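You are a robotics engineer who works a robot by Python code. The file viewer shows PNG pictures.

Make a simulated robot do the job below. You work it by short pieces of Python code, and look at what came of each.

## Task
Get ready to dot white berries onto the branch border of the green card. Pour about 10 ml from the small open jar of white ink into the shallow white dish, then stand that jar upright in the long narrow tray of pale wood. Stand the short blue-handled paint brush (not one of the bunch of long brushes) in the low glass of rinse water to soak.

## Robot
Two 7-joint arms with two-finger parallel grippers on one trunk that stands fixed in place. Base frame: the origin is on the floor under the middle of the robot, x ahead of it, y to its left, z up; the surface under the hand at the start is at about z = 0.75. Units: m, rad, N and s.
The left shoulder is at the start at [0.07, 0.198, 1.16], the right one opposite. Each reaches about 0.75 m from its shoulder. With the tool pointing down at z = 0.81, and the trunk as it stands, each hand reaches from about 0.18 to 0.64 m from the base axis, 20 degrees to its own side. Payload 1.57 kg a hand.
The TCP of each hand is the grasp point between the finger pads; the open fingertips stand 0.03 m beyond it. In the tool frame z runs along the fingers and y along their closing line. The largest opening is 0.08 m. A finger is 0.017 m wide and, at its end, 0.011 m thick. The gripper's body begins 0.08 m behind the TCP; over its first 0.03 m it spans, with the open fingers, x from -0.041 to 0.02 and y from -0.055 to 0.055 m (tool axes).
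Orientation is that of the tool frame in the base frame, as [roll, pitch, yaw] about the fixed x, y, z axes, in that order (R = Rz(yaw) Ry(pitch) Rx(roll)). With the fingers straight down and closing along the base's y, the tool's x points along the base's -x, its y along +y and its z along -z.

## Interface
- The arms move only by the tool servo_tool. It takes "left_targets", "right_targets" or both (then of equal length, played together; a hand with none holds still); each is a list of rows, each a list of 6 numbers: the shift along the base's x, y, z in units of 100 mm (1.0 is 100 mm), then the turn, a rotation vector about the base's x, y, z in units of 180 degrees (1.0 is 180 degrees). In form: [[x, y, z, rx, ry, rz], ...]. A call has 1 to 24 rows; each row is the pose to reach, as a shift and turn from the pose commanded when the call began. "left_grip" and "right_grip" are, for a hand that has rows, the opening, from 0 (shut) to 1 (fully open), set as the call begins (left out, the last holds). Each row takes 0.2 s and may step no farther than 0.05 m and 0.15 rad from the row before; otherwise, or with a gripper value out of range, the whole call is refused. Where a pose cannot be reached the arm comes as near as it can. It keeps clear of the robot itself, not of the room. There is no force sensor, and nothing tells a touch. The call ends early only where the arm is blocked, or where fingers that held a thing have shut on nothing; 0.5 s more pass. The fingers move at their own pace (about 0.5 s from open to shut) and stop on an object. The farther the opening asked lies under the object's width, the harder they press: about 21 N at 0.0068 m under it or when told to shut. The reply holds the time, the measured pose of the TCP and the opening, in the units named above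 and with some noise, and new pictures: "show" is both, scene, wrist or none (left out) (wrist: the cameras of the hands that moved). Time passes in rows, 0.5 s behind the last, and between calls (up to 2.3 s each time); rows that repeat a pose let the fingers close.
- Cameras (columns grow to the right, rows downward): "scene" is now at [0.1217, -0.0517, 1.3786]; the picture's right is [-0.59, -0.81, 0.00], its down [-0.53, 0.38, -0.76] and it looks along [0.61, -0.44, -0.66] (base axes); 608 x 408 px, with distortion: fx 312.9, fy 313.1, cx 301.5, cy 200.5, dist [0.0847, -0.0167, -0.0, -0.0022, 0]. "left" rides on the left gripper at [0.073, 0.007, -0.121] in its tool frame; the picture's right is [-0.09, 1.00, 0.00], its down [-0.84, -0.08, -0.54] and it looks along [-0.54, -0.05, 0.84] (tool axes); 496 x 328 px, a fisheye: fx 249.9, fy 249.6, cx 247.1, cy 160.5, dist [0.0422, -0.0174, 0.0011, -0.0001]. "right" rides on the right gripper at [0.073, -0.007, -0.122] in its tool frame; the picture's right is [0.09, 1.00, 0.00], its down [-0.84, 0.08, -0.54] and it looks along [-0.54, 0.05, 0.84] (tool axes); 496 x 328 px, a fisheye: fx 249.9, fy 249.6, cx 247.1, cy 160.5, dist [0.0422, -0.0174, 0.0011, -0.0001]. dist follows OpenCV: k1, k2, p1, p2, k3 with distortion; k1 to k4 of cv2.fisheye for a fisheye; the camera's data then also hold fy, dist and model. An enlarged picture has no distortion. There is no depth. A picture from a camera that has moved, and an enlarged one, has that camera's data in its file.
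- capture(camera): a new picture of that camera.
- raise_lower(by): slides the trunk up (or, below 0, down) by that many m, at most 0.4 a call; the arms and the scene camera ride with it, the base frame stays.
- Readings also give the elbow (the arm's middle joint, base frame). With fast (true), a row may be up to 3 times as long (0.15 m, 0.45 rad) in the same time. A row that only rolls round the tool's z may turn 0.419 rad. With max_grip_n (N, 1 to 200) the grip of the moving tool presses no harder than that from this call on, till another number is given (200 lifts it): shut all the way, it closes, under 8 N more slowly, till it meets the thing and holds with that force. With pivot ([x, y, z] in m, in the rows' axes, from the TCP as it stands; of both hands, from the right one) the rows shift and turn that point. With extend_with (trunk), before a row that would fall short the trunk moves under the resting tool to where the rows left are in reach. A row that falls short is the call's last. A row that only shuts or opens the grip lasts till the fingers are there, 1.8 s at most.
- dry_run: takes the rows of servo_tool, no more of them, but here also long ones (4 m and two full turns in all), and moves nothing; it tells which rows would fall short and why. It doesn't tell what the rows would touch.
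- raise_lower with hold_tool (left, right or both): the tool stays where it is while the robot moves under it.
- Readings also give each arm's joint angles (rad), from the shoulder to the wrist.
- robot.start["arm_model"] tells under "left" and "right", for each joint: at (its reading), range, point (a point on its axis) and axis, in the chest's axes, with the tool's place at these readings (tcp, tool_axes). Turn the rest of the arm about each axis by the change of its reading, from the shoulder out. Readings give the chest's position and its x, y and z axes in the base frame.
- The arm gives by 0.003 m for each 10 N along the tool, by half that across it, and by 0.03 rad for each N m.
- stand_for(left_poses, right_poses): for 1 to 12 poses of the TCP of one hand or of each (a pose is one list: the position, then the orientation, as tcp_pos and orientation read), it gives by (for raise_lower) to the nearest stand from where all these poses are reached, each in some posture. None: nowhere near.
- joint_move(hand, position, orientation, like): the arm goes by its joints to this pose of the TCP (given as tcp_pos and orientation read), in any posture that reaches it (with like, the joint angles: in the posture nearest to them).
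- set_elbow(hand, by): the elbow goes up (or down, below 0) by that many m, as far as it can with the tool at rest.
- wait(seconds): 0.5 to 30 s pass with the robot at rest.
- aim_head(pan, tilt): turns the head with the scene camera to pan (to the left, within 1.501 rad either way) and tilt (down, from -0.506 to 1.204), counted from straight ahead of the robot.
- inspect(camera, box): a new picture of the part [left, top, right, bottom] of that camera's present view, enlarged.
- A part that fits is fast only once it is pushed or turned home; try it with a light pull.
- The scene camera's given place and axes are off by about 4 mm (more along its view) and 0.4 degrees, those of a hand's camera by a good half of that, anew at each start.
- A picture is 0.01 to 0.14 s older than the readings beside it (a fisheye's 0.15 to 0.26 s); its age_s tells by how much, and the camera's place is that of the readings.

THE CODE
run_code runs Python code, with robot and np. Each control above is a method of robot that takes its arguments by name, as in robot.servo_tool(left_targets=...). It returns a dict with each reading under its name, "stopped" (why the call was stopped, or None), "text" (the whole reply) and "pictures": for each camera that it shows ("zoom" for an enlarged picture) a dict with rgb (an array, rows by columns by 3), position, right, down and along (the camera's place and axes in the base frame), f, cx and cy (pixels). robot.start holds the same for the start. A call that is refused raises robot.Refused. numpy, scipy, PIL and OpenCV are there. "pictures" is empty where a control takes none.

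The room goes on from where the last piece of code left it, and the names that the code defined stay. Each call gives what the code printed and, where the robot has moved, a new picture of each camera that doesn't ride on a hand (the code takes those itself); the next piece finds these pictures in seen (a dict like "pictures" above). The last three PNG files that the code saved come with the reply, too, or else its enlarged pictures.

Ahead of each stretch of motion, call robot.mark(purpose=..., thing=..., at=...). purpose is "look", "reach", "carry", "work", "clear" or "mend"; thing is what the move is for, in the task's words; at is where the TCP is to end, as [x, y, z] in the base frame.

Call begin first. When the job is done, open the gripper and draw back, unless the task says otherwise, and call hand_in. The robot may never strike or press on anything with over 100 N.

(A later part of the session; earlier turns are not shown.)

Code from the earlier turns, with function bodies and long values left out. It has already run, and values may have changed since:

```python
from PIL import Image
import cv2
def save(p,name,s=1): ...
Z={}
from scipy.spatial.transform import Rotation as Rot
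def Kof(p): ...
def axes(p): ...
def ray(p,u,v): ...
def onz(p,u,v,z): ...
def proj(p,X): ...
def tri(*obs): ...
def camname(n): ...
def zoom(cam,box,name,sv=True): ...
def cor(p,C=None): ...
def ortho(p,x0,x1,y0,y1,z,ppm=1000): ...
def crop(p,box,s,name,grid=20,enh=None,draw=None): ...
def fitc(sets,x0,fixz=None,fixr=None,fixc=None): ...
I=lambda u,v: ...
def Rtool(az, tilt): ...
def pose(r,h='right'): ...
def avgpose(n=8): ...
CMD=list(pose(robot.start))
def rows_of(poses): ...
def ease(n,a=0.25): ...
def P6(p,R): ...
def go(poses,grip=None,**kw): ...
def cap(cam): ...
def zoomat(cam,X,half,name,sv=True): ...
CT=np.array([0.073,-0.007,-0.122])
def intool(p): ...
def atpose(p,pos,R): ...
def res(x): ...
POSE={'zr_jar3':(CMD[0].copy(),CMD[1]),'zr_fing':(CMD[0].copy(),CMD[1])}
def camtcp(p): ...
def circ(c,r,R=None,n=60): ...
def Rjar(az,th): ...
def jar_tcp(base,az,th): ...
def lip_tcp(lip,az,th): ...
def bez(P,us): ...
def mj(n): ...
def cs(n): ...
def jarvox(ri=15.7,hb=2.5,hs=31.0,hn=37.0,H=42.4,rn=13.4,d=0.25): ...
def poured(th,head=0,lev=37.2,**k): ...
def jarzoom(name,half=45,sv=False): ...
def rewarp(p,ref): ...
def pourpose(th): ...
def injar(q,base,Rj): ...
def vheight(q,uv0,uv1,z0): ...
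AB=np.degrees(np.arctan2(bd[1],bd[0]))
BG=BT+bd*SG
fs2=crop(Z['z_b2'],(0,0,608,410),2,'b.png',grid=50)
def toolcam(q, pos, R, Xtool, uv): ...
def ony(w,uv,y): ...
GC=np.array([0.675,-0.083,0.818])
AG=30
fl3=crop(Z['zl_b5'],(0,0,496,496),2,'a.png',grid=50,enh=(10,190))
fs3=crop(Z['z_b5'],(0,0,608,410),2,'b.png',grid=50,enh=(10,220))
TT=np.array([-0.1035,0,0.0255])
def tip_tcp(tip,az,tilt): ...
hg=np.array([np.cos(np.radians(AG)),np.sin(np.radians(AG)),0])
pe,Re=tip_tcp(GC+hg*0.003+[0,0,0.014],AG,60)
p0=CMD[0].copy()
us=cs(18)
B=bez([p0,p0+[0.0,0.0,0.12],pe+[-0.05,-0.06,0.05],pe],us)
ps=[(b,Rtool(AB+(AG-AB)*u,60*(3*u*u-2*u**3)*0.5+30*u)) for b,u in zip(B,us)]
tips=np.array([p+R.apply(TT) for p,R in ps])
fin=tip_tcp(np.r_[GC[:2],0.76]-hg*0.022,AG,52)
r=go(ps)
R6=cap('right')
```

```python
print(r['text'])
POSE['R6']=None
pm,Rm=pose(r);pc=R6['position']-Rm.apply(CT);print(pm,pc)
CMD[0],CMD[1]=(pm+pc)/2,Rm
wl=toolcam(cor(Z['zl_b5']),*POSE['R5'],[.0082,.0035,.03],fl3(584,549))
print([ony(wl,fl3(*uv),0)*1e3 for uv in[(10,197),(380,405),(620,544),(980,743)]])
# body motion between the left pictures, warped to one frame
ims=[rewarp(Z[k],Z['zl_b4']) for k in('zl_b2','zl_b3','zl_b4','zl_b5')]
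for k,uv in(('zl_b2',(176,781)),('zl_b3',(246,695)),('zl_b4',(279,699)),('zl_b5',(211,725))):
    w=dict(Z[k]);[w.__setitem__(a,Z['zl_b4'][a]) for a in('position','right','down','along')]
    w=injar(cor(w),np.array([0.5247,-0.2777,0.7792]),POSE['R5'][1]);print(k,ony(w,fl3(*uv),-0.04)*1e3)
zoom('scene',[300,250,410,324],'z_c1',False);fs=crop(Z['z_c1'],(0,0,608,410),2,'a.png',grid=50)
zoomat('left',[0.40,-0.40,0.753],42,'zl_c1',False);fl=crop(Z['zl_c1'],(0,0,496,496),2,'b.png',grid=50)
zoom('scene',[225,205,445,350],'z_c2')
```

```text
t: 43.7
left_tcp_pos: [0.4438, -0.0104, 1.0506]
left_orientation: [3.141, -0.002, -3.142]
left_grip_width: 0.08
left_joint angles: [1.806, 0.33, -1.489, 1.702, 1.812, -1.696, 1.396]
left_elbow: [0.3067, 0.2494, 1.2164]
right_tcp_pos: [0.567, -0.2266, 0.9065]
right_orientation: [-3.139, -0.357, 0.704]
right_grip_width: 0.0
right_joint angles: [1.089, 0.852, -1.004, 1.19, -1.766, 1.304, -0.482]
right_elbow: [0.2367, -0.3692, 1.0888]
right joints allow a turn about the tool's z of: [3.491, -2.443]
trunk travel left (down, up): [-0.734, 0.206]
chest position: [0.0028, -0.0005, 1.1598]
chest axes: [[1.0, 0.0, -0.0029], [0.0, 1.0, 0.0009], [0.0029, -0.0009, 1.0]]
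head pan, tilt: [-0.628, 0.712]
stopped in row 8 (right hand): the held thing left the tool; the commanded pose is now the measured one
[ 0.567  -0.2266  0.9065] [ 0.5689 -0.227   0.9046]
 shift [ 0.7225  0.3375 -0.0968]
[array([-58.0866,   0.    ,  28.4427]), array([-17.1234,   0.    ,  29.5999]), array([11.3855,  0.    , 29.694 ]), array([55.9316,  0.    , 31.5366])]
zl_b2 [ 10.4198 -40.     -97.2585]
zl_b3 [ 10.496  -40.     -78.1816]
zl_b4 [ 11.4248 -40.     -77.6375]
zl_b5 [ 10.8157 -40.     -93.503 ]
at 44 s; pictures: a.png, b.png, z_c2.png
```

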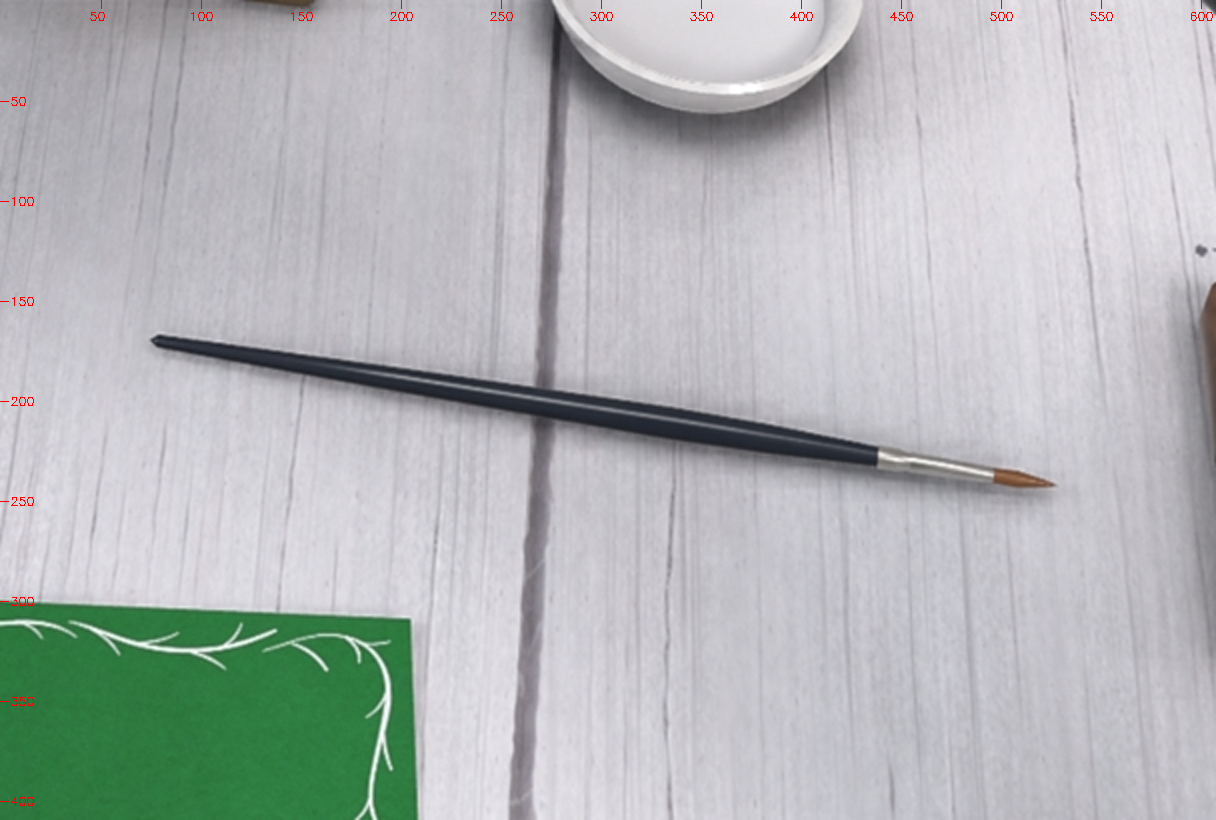

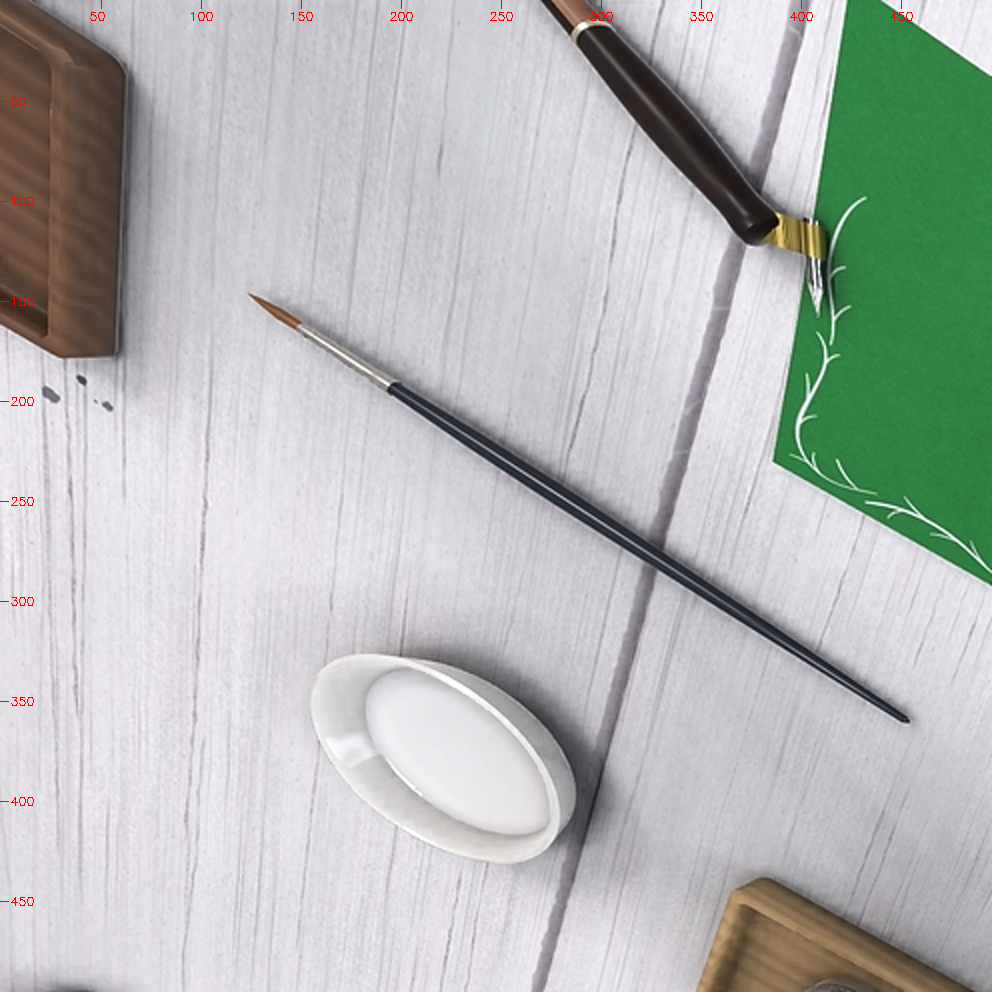

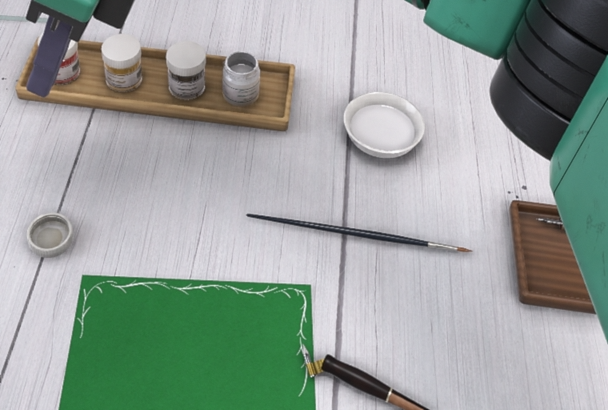

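```python
Rb=POSE['R5'][1];pb=np.array([0.5247,-0.2777,0.7792])
# body reference points from the picture with the open fingers
w=toolcam(cor(Z['zl_b3']),pb+[0,0,.0013],Rb,[.0082,.012,.03],fl3(567,580));XL=ony(w,fl3(246,695),-0.04)
w=toolcam(cor(Z['z_b3']),pb+[0,0,.0013],Rb,[-.0082,.012,.03],fs3(720,390));XS=ony(w,fs3(645,113),-0.04);print(XL,XS)
for k,dz,ref,pts,y in(('zl_b4',0,(279,699),[(10,166),(400,388),(660,532),(980,718)],-0.0004),('zl_b5',.015,(211,725),[(10,197),(380,405),(620,544),(980,743)],0)):
    w=toolcam(cor(Z[k]),pb+[0,0,dz],Rb,XL,fl3(*ref));print(k,[ony(w,fl3(*uv),y)*1e3 for uv in pts])
for k,dz,ref,pts,y in(('z_b4',0,(625,241),[(188,389),(967,466),(1158,484)],-0.0004),('z_b5',.015,(638,216),[(194,378),(985,453),(1180,472)],0)):
    w=toolcam(cor(Z[k]),pb+[0,0,dz],Rb,XS,fs3(*ref));print(k,[ony(w,fs3(*uv),y)*1e3 for uv in pts])
SH=np.array([0.0035,-0.0005,0])
for q,f,a,b in((cor(Z['z_c1']),fs,(1057,485),(150,340)),(cor(Z['zl_c1']),fl,(248,292),(910,722)),(cor(Z['z_b2']),fs2,(1208,519),(172,421))):
    t=onz(q,*f(*a),0.7565);e=onz(q,*f(*b),0.7527);print(t,e,np.linalg.norm(e-t),np.degrees(np.arctan2(*(e-t)[1::-1])),t+(e-t)*0.1035/np.linalg.norm(e-t))
# handle width along the brush
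p=Z['z_b1'];g=p['rgb'].astype(float).mean(2);q=cor(p)
for u in range(60,470,25):
    v0=int(181.5+(u-39)*(50/528));col=g[v0-16:v0+17,u-1:u+2].mean(1);lo=np.percentile(col,8);hi=col[:4].mean()
    m=np.where(col<(lo+hi)/2)[0];print('from tip %.0f mm width %.1f'%((568-u)/529*184.6,(m.max()-m.min()+1)*184.6/531/1.04),end='; ')
```

```text
shift [ 0.9969  2.5636 -1.6681]
 shift [ 1.7763  2.0907 -1.8133]
[ 0.0122 -0.04   -0.0816] [-0.0148 -0.04   -0.0809]
 shift [ 0.1774  1.954  -1.5637]
zl_b4 [array([-63.3444,  -0.4   ,  25.7031]), array([-19.0635,  -0.4   ,  27.1028]), array([12.0279, -0.4   , 28.8222]), array([53.3638, -0.4   , 29.4213])]
 shift [ 0.9698  1.6449 -1.1563]
zl_b5 [array([-57.1457,   0.    ,  25.6354]), array([-16.3588,   0.    ,  26.7876]), array([12.0274,  0.    , 26.8812]), array([56.3818,  0.    , 28.7159])]
 shift [ 1.2123  1.0465 -1.0489]
z_b4 [array([82.2768, -0.4   , 28.498 ]), array([-67.7918,  -0.4   ,  25.9619]), array([-103.6438,   -0.4   ,   25.0823])]
 shift [ 1.862  0.451 -0.725]
z_b5 [array([82.8278,  0.    , 30.0207]), array([-67.8308,   0.    ,  26.81  ]), array([-103.9975,    0.    ,   26.1942])]
[ 0.3147 -0.4575  0.7565] [ 0.4517 -0.3321  0.7527] 0.1857190758479769 42.46309928393886 [ 0.391  -0.3876  0.7544]
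[ 0.3166 -0.4562  0.7565] [ 0.4531 -0.3305  0.7527] 0.18551323058381294 42.6394831494048 [ 0.3927 -0.3861  0.7544]
[ 0.4493 -0.3509  0.7565] [ 0.5762 -0.2163  0.7527] 0.18501682068092287 46.69263945545356 [ 0.5203 -0.2756  0.7544]
from tip 177 mm width 3.3; from tip 169 mm width 3.3; from tip 160 mm width 4.3; from tip 151 mm width 4.3; from tip 142 mm width 5.3; from tip 134 mm width 5.7; from tip 125 mm width 6.0; from tip 116 mm width 6.4; from tip 107 mm width 6.7; from tip 99 mm width 7.0; from tip 90 mm width 7.4; from tip 81 mm width 7.7; from tip 73 mm width 7.7; from tip 64 mm width 7.4; from tip 55 mm width 7.4; from tip 46 mm width 6.4; from tip 38 mm width 6.0;
at 44 s; pictures: none, as the robot has not moved
```

```python
def reg(a,b,box,init):
    ga=cv2.GaussianBlur(a.astype(np.float32).mean(2),(0,0),1);gb=cv2.GaussianBlur(b.astype(np.float32).mean(2),(0,0),1)
    x0,y0,x1,y1=box;f=lambda g:np.clip(g,0,110)
    m=cv2.matchTemplate(cv2.resize(f(gb),None,fx=4,fy=4,interpolation=cv2.INTER_CUBIC),cv2.resize(f(ga[y0:y1,x0:x1]),None,fx=4,fy=4,interpolation=cv2.INTER_CUBIC),cv2.TM_CCOEFF_NORMED)
    _,sc,_,l=cv2.minMaxLoc(m);dx,dy=l[0]/4-x0,l[1]/4-y0;print(sc,dx,dy)
    return cv2.warpAffine(b,np.array([[1,0,-dx],[0,1,-dy]]),b.shape[1::-1],flags=cv2.INTER_CUBIC)
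def toolplane(k,dz,y=0.0,ppm=5000):
    w=injar(cor(Z[k]),pb+[0,0,dz],Rb)
    xs=np.arange(0.09,-0.11,-1/ppm);zs=np.arange(-0.04,0.06,1/ppm);X,Zz=np.meshgrid(xs,zs)
    uv=proj(w,np.c_[X.ravel(),np.full(X.size,y),Zz.ravel()]).reshape(*X.shape,2).astype(np.float32)
    return cv2.remap(Z[k]['rgb'],uv[...,0],uv[...,1],cv2.INTER_CUBIC)
a=toolplane('z_b4',0);b=reg(a,toolplane('z_b5',.015),(270,0,540,130),0)
c=toolplane('zl_b4',0);d=reg(c,toolplane('zl_b5',.015),(290,20,520,130),0)
ov=lambda a,b:np.dstack([a[...,1],b[...,1],b[...,1]])
Image.fromarray(np.vstack([a,b])).save('a.png');Image.fromarray(np.vstack([c,d])).save('b.png');Image.fromarray(np.vstack([ov(a,b),ov(c,d)])).save('c.png')
print([Z[k]['age_s'] for k in('z_b4','z_b5','zl_b4','zl_b5','zr_b4','zr_b5')])
```

```text
0.9411594271659851 2.75 0.0
1.0 329.5 -13.0
[0.027, 0.02, 0.22, 0.213, 0.244, 0.238]
at 44 s; pictures: a.png, b.png, c.png
```

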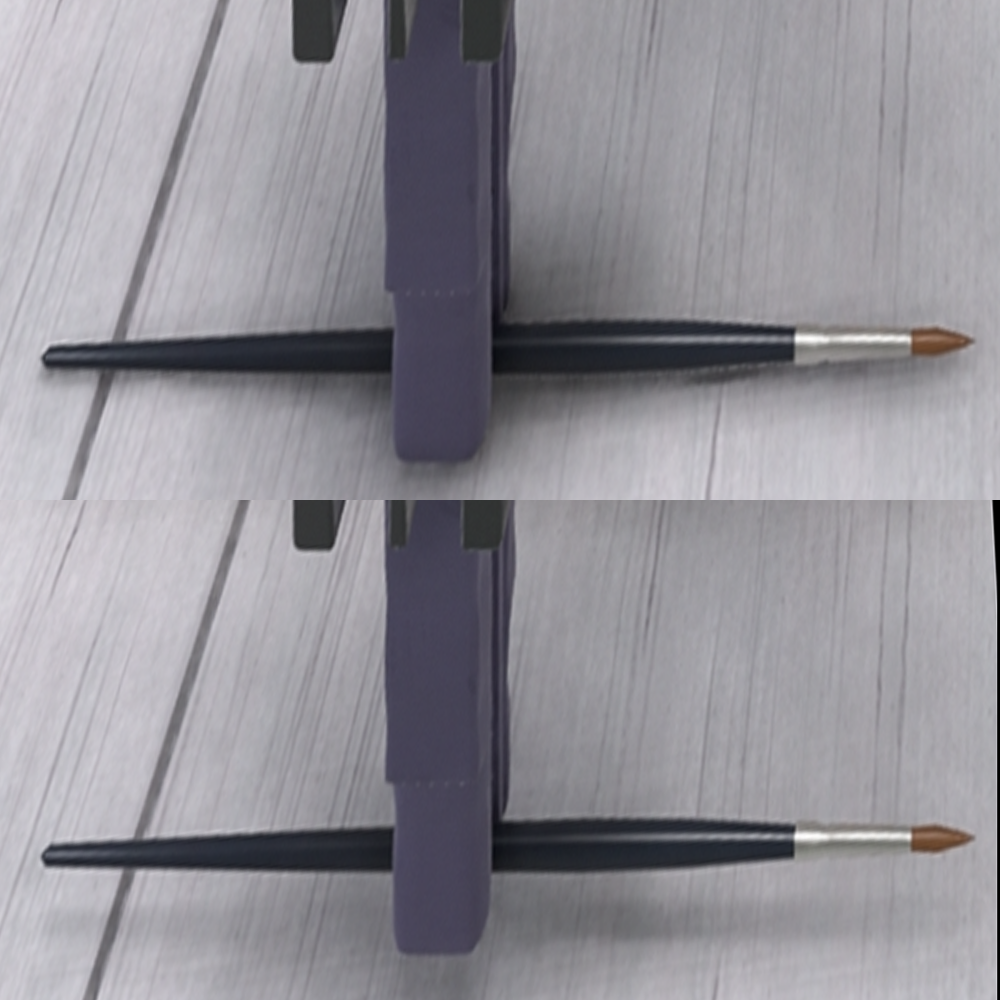

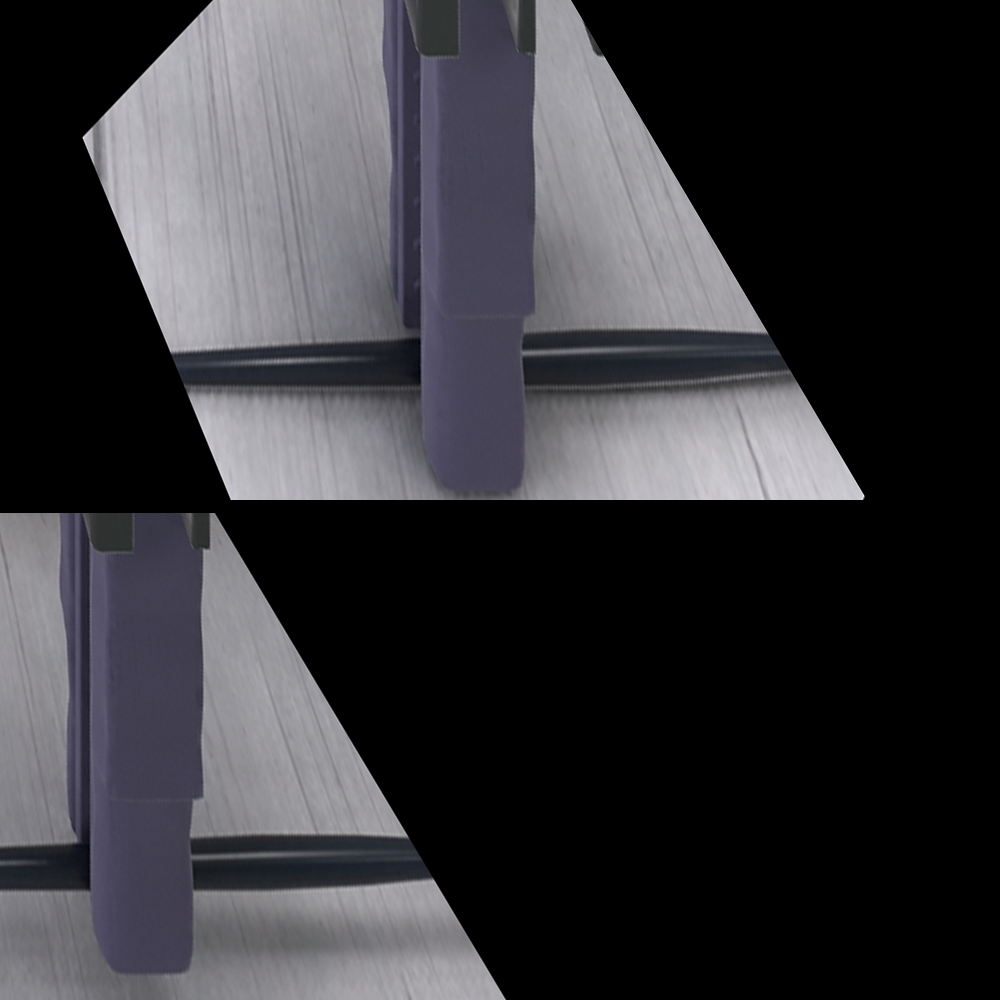

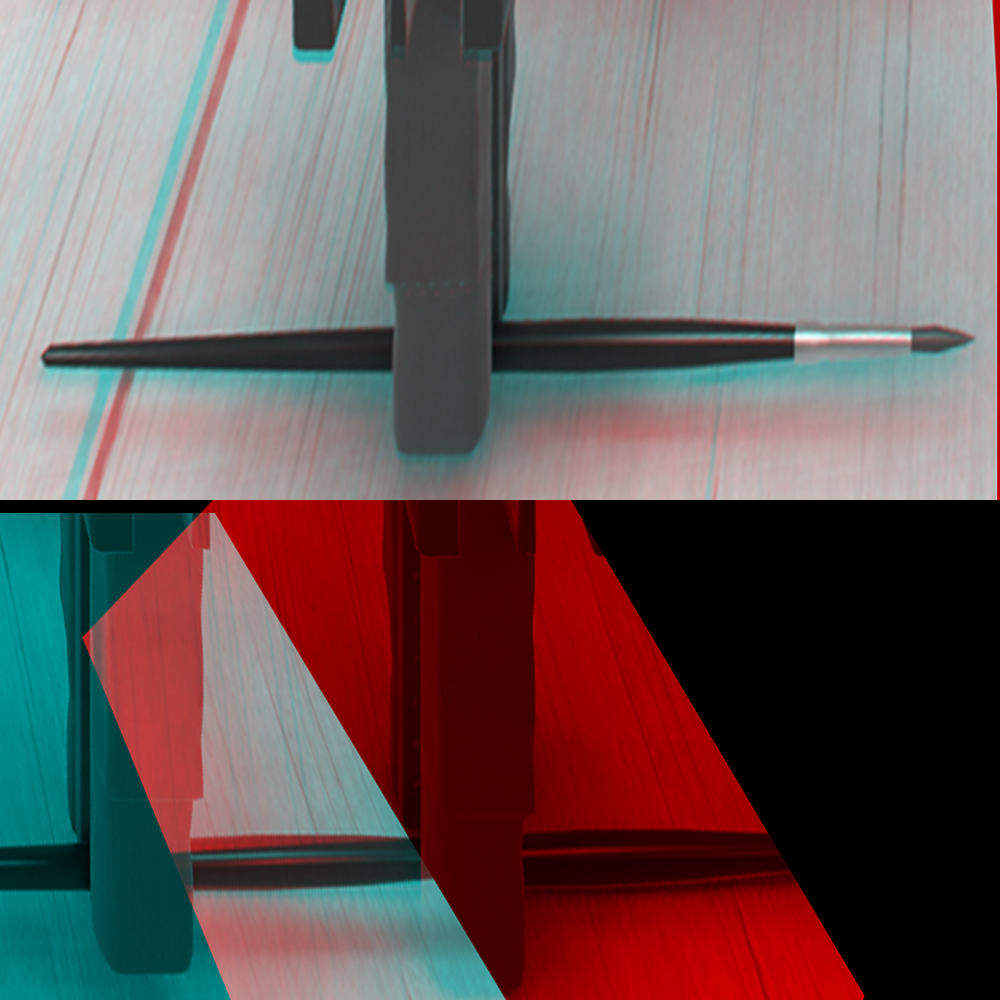

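```python
AB=42.3;BG=np.array([0.3902,-0.3939,0.7535])
preB=np.r_[BG[:2],0.797]
p0=CMD[0].copy();e=CMD[1].as_euler('xyz',degrees=True);Ra=CMD[1];Rn=Rtool(AB,0);dv=(Rn*Ra.inv()).as_rotvec()
us=cs(12);B=bez([p0,preB+[0.01,0.01,0.07],preB],us)
ps=[(b,Rot.from_rotvec(dv*u)*Ra) for b,u in zip(B,us)]
print(robot.dry_run(right_targets=rows_of(ps))['text'])
robot.mark(purpose='mend',thing='short blue-handled paint brush that slipped onto the table',at=[float(BG[0]),float(BG[1]),0.779])
r=go(ps,0.24)
R7=cap('right');POSE['R7']=(CMD[0].copy(),CMD[1]);print((camtcp(R7)-CMD[0])*1e3)
def three(n,h=0.005):
    zoomat('left',BG+[0,0,h],15,'zl_'+n,False);crop(Z['zl_'+n],(0,0,496,496),2,'a.png',grid=50,enh=(10,190))
    zoomat('scene',BG+[0,0,h],30,'z_'+n,False);crop(Z['z_'+n],(0,0,608,410),2,'b.png',grid=50,enh=(10,190))
    zoom('right',[205,85,290,170],'zr_'+n,False);crop(Z['zr_'+n],(0,0,496,496),2,'c.png',grid=50,enh=(10,190))
    POSE[n]=(CMD[0].copy(),CMD[1])
three('m1',0.01)
```

```text
every row is in reach
t 47.2 stopped None pos [ 0.3898 -0.3946  0.7975] err mm [-0.4 -0.7  0.5] rot err [-0.0005 -0.0018  0.0037] w 0.0188 q [0.724, 1.393, -1.1, 1.473, -1.677, 1.189, -0.675] elbow [0.1273, -0.4371, 1.117] chest [0.0023, -0.001, 1.1618]
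[-1.182  -1.0073  0.3   ]
at 47 s; pictures: scene, a.png, b.png, c.png
```

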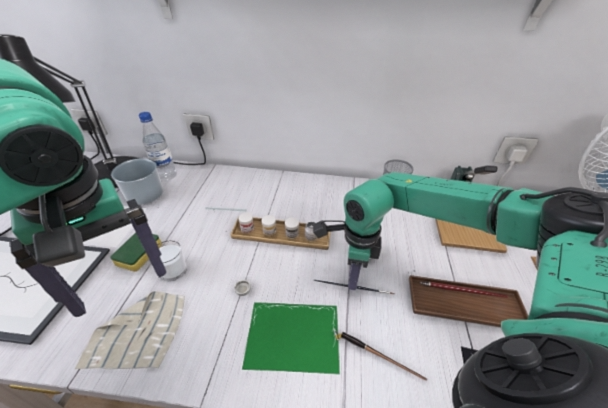

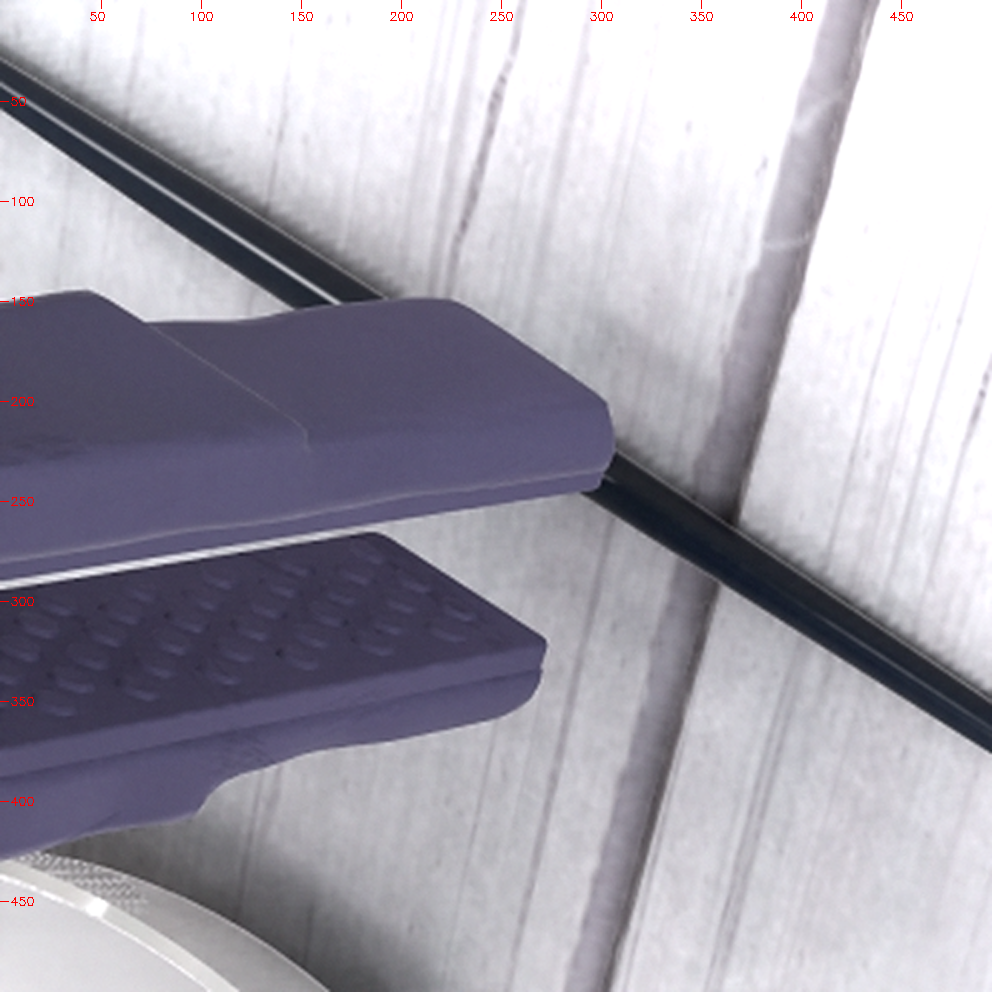

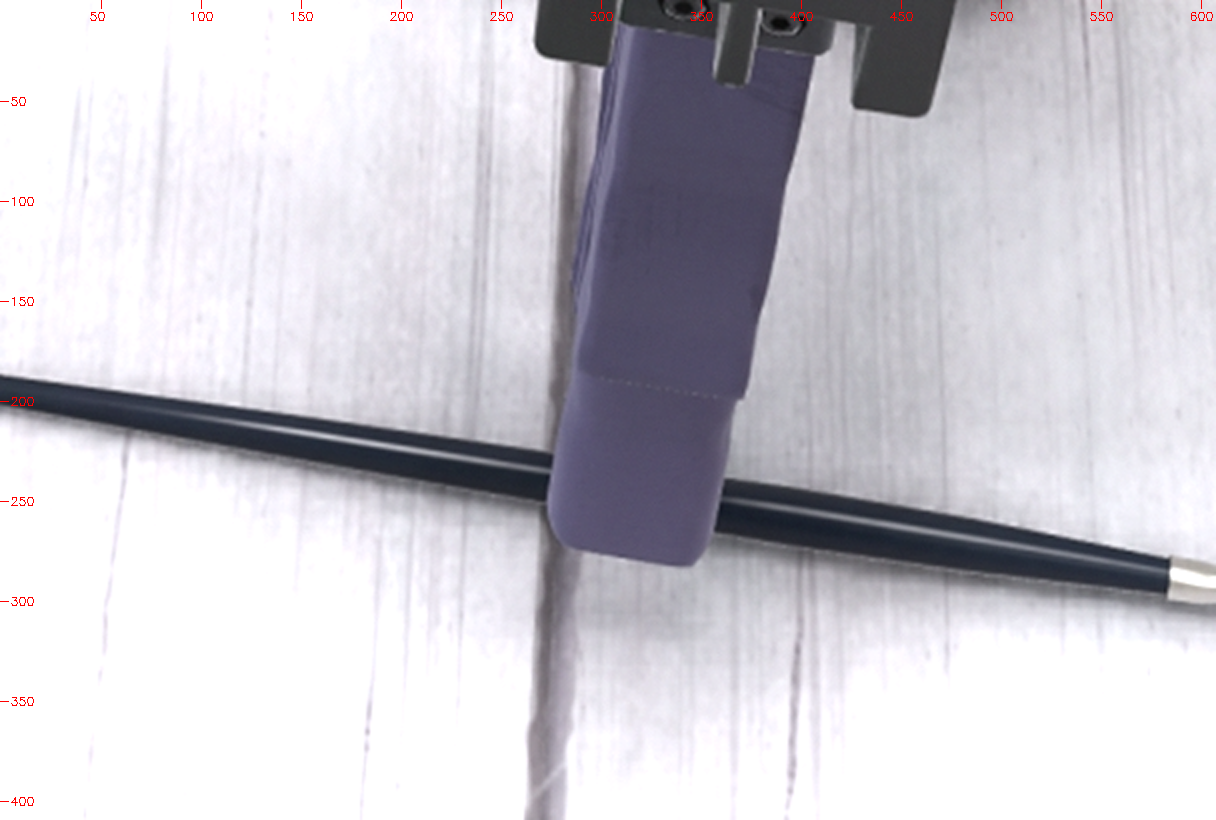

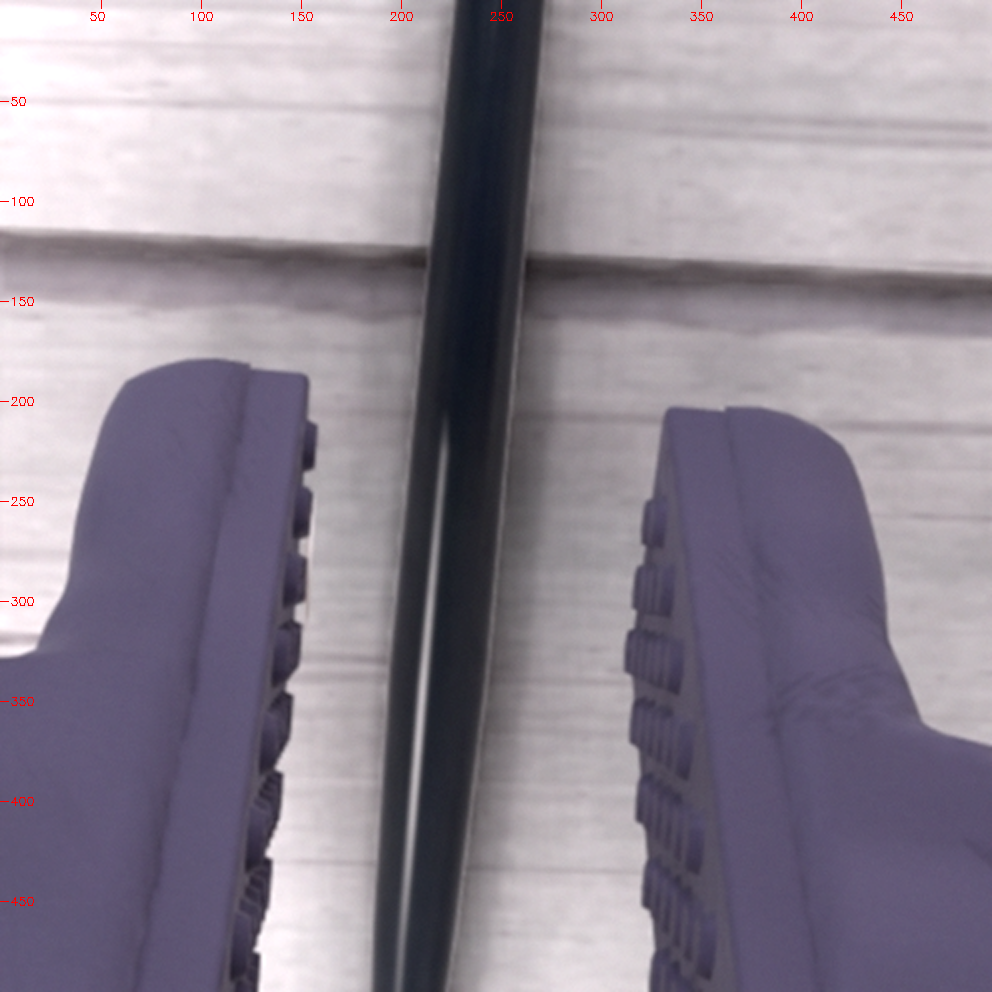

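```python
h2=lambda U,V:(U/2-.25,V/2-.25)
def rlat(n,pts,z):
    q=intool(Z['zr_'+n])
    for uv in pts:
        d=ray(q,*h2(*uv));o=q['position'];print((o+d*(z-o[2])/d[2])*1e3)
rlat('m1',[(498,0),(477,280),(448,600),(416,900),(404,550),(501,550)],0.045);rlat('m1',[(308,374),(666,407)],0.03)
w=toolcam(cor(Z['zl_m1']),*CMD,[.0082,.0104,.03],h2(548,640))
print('other corners',ony(w,h2(381,531),.0104)*1e3,ony(w,h2(601,488),-.0104)*1e3)
for y in(-.0005,-.001):print([ony(w,h2(*uv),y)*1e3 for uv in[(10,88),(280,268),(650,500),(980,717)]])
print(ony(injar(cor(Z['z_m1']),*CMD),h2(1169,579),0)*1e3)
```

```text
[26.7881 -1.0512 45.    ]
[ 9.4858 -0.7208 45.    ]
[-12.8573  -0.6263  45.    ]
[-36.8044  -0.8661  45.    ]
[-9.4665 -3.8258 45.    ]
[-8.8673  2.5378 45.    ]
[  8.5205 -10.3754  30.    ]
[ 8.4306 10.5044 30.    ]
 shift [2.2034 1.5755 0.1185]
other corners [-7.9084 10.4    30.0916] [  8.5263 -10.4     29.8277]
[array([-55.9795,  -0.5   ,  44.5419]), array([-31.4071,  -0.5   ,  44.5754]), array([ 2.5909, -0.5   , 46.9399]), array([36.4499, -0.5   , 47.5553])]
[array([-55.4653,  -1.    ,  43.8409]), array([-30.9339,  -1.    ,  43.8743]), array([ 3.0072, -1.    , 46.2349]), array([36.8096, -1.    , 46.8492])]
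[-64.1385   0.      47.4336]
at 47 s; pictures: none, as the robot has not moved
```

```python
p0=CMD[0].copy();p1=p0+CMD[1].apply([0,-0.0007,0.0198])
r=go([(p0+(p1-p0)*u,CMD[1]) for u in cs(6)])
three('m2',0.0);print((camtcp(Z['zr_m2'])-CMD[0])*1e3)
```

```text
t 48.7 stopped None pos [ 0.3909 -0.3938  0.7801] err mm [ 1.1711 -0.4177  2.9   ] rot err [-0.0005 -0.0018  0.0017] w 0.0192 q [0.702, 1.356, -1.112, 1.428, -1.688, 1.152, -0.684] elbow [0.1301, -0.4393, 1.1127] chest [0.0025, -0.0012, 1.1609]
[-1.5109  0.6749  3.1   ]
at 49 s; pictures: scene, a.png, b.png, c.png
```

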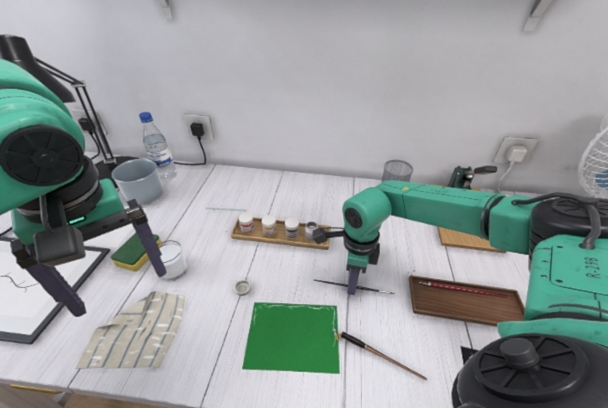

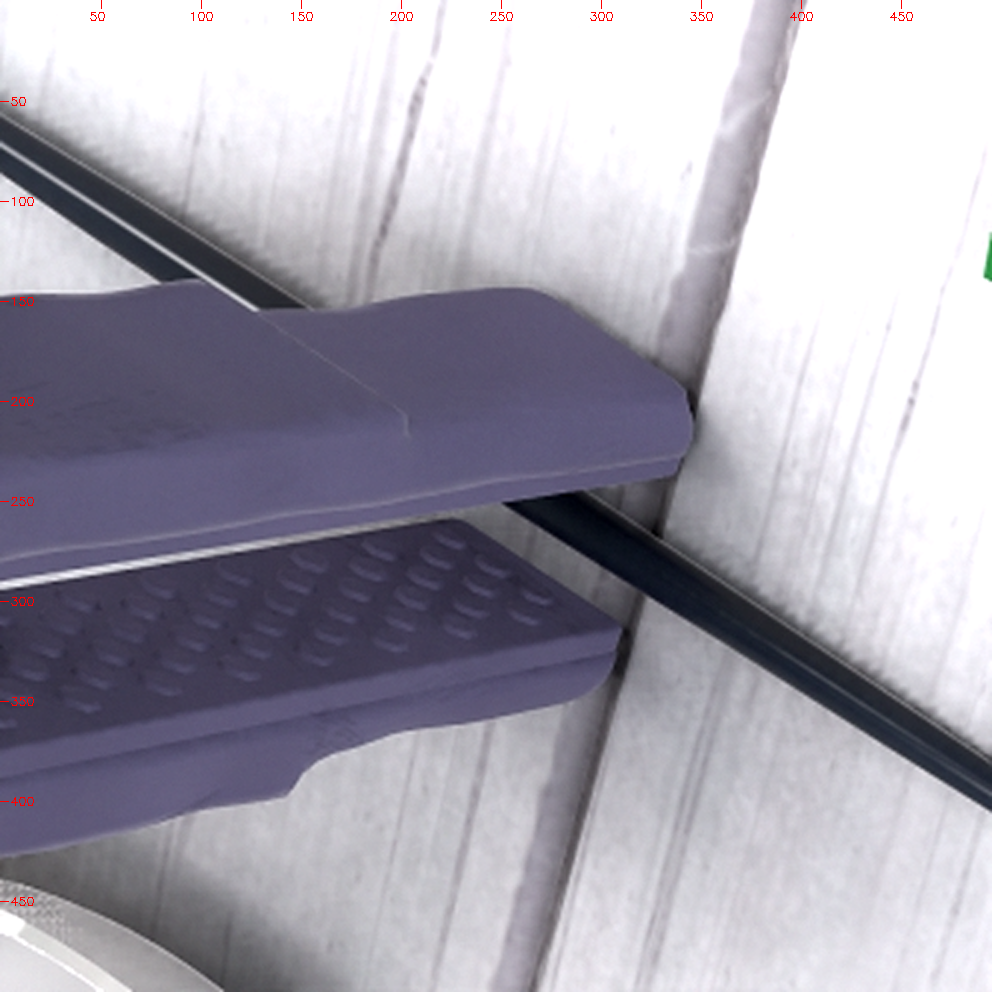

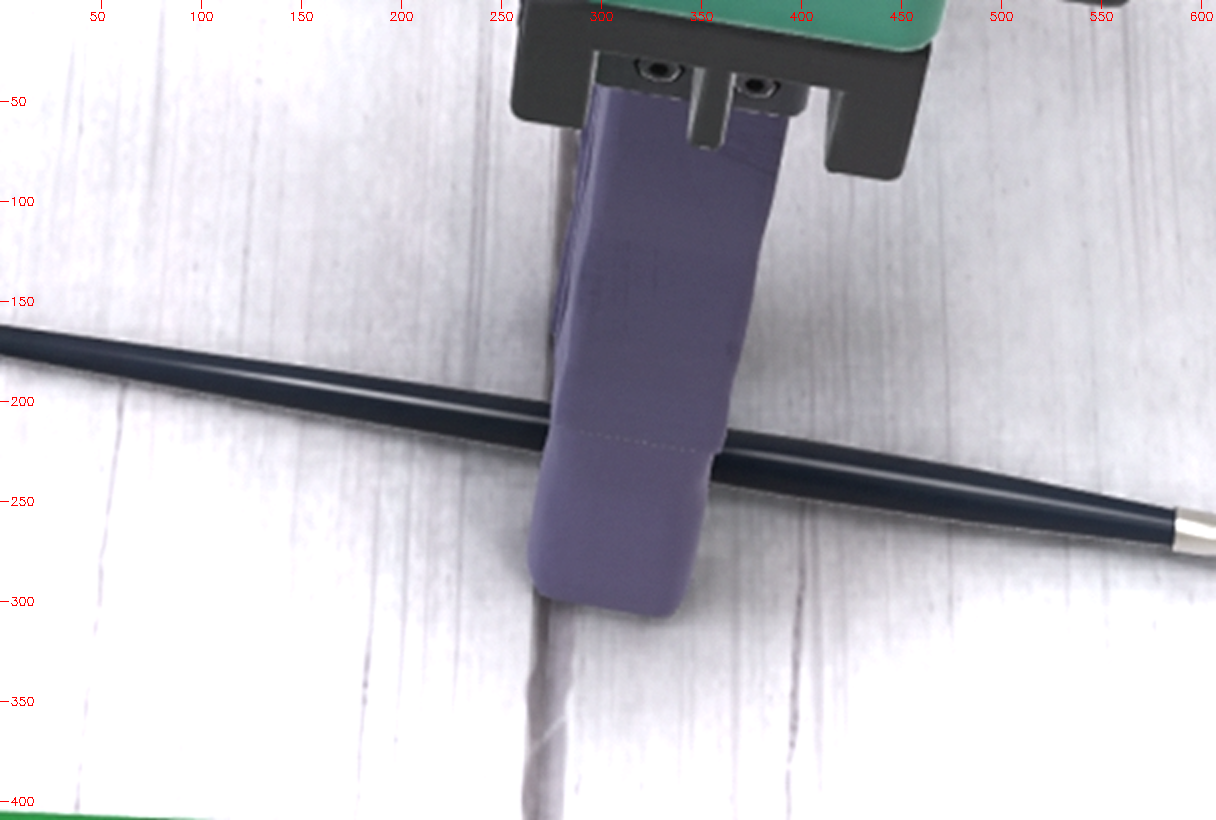

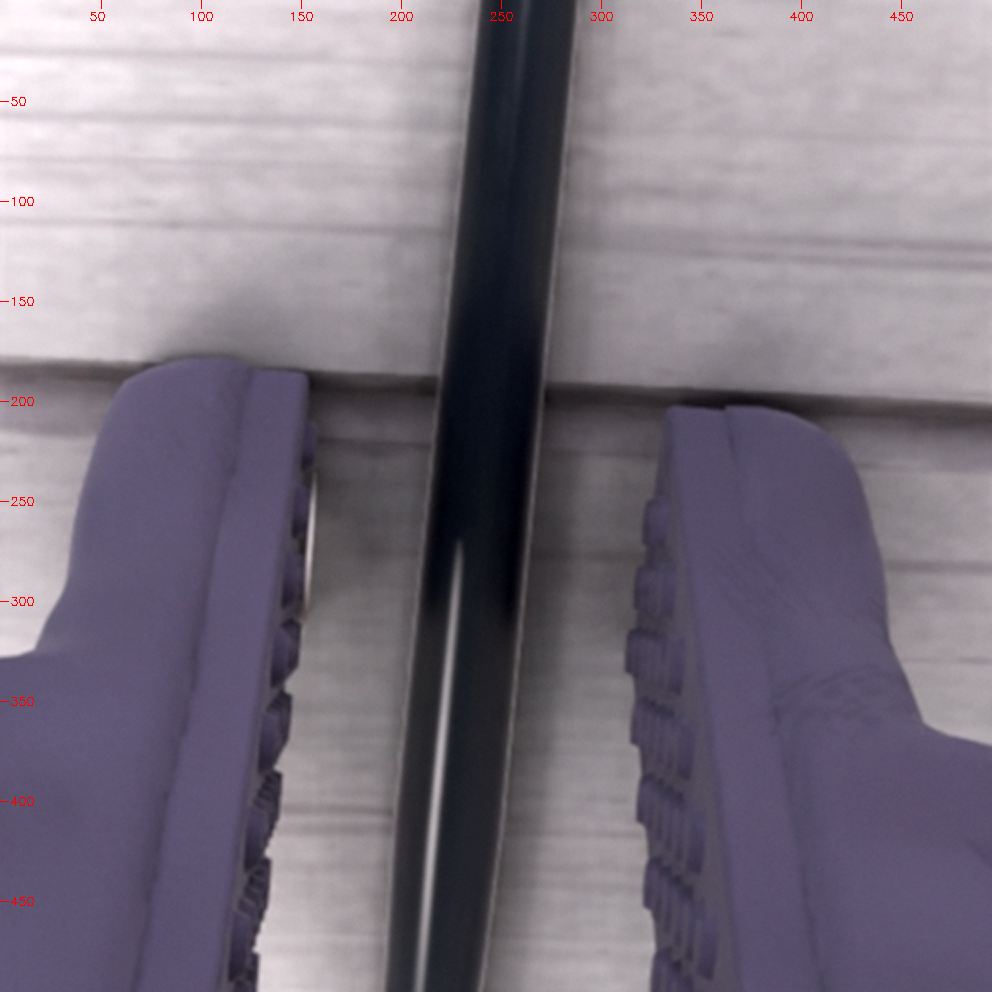

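```python
rlat('m2',[(526,0),(494,360),(471,600),(440,900)],0.027)
w=toolcam(cor(Z['zl_m2']),*CMD,[.0082,.0104,.03],h2(625,627))
print('other corners',ony(w,h2(457,519),.0104)*1e3,ony(w,h2(677,475),-.0104)*1e3)
for y in(0,.0003):print([ony(w,h2(*uv),y)*1e3 for uv in[(10,150),(160,250),(650,567),(980,775)]])
```

```text
[31.7994 -0.0682 27.    ]
[11.5978  0.1433 27.    ]
[-3.6075  0.2037 27.    ]
[-24.9734   0.1463  27.    ]
 shift [1.6681 0.8059 0.364 ]
other corners [-8.2066 10.4    29.5385] [  8.0817 -10.4     30.02  ]
[array([-49.1958,   0.    ,  25.9958]), array([-35.7083,   0.    ,  26.0069]), array([ 9.9209,  0.    , 27.5525]), array([42.6487,  0.    , 29.5722])]
[array([-49.4956,   0.3   ,  26.4155]), array([-35.9945,   0.3   ,  26.4266]), array([ 9.6802,  0.3   , 27.9738]), array([42.4407,  0.3   , 29.9955])]
at 49 s; pictures: none, as the robot has not moved
```

```python
p1=CMD[0]+[0,0,0.0013]
r=go([(p1,CMD[1])]*6,0.0,max_grip_n=5)
three('m3',0.0);print((camtcp(Z['zr_m3'])-CMD[0])*1e3)
```

```text
t 50.0 stopped None pos [ 0.3895 -0.394   0.7806] err mm [-0.2289 -0.6177  2.1   ] rot err [ 0.0004  0.0004 -0.0003] w 0.0046 q [0.703, 1.354, -1.112, 1.426, -1.689, 1.157, -0.684] elbow [0.1301, -0.4393, 1.1127] chest [0.003, -0.0017, 1.1608]
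[ 0.4891 -1.1251  0.7   ]
at 50 s; pictures: scene, a.png, b.png, c.png
```

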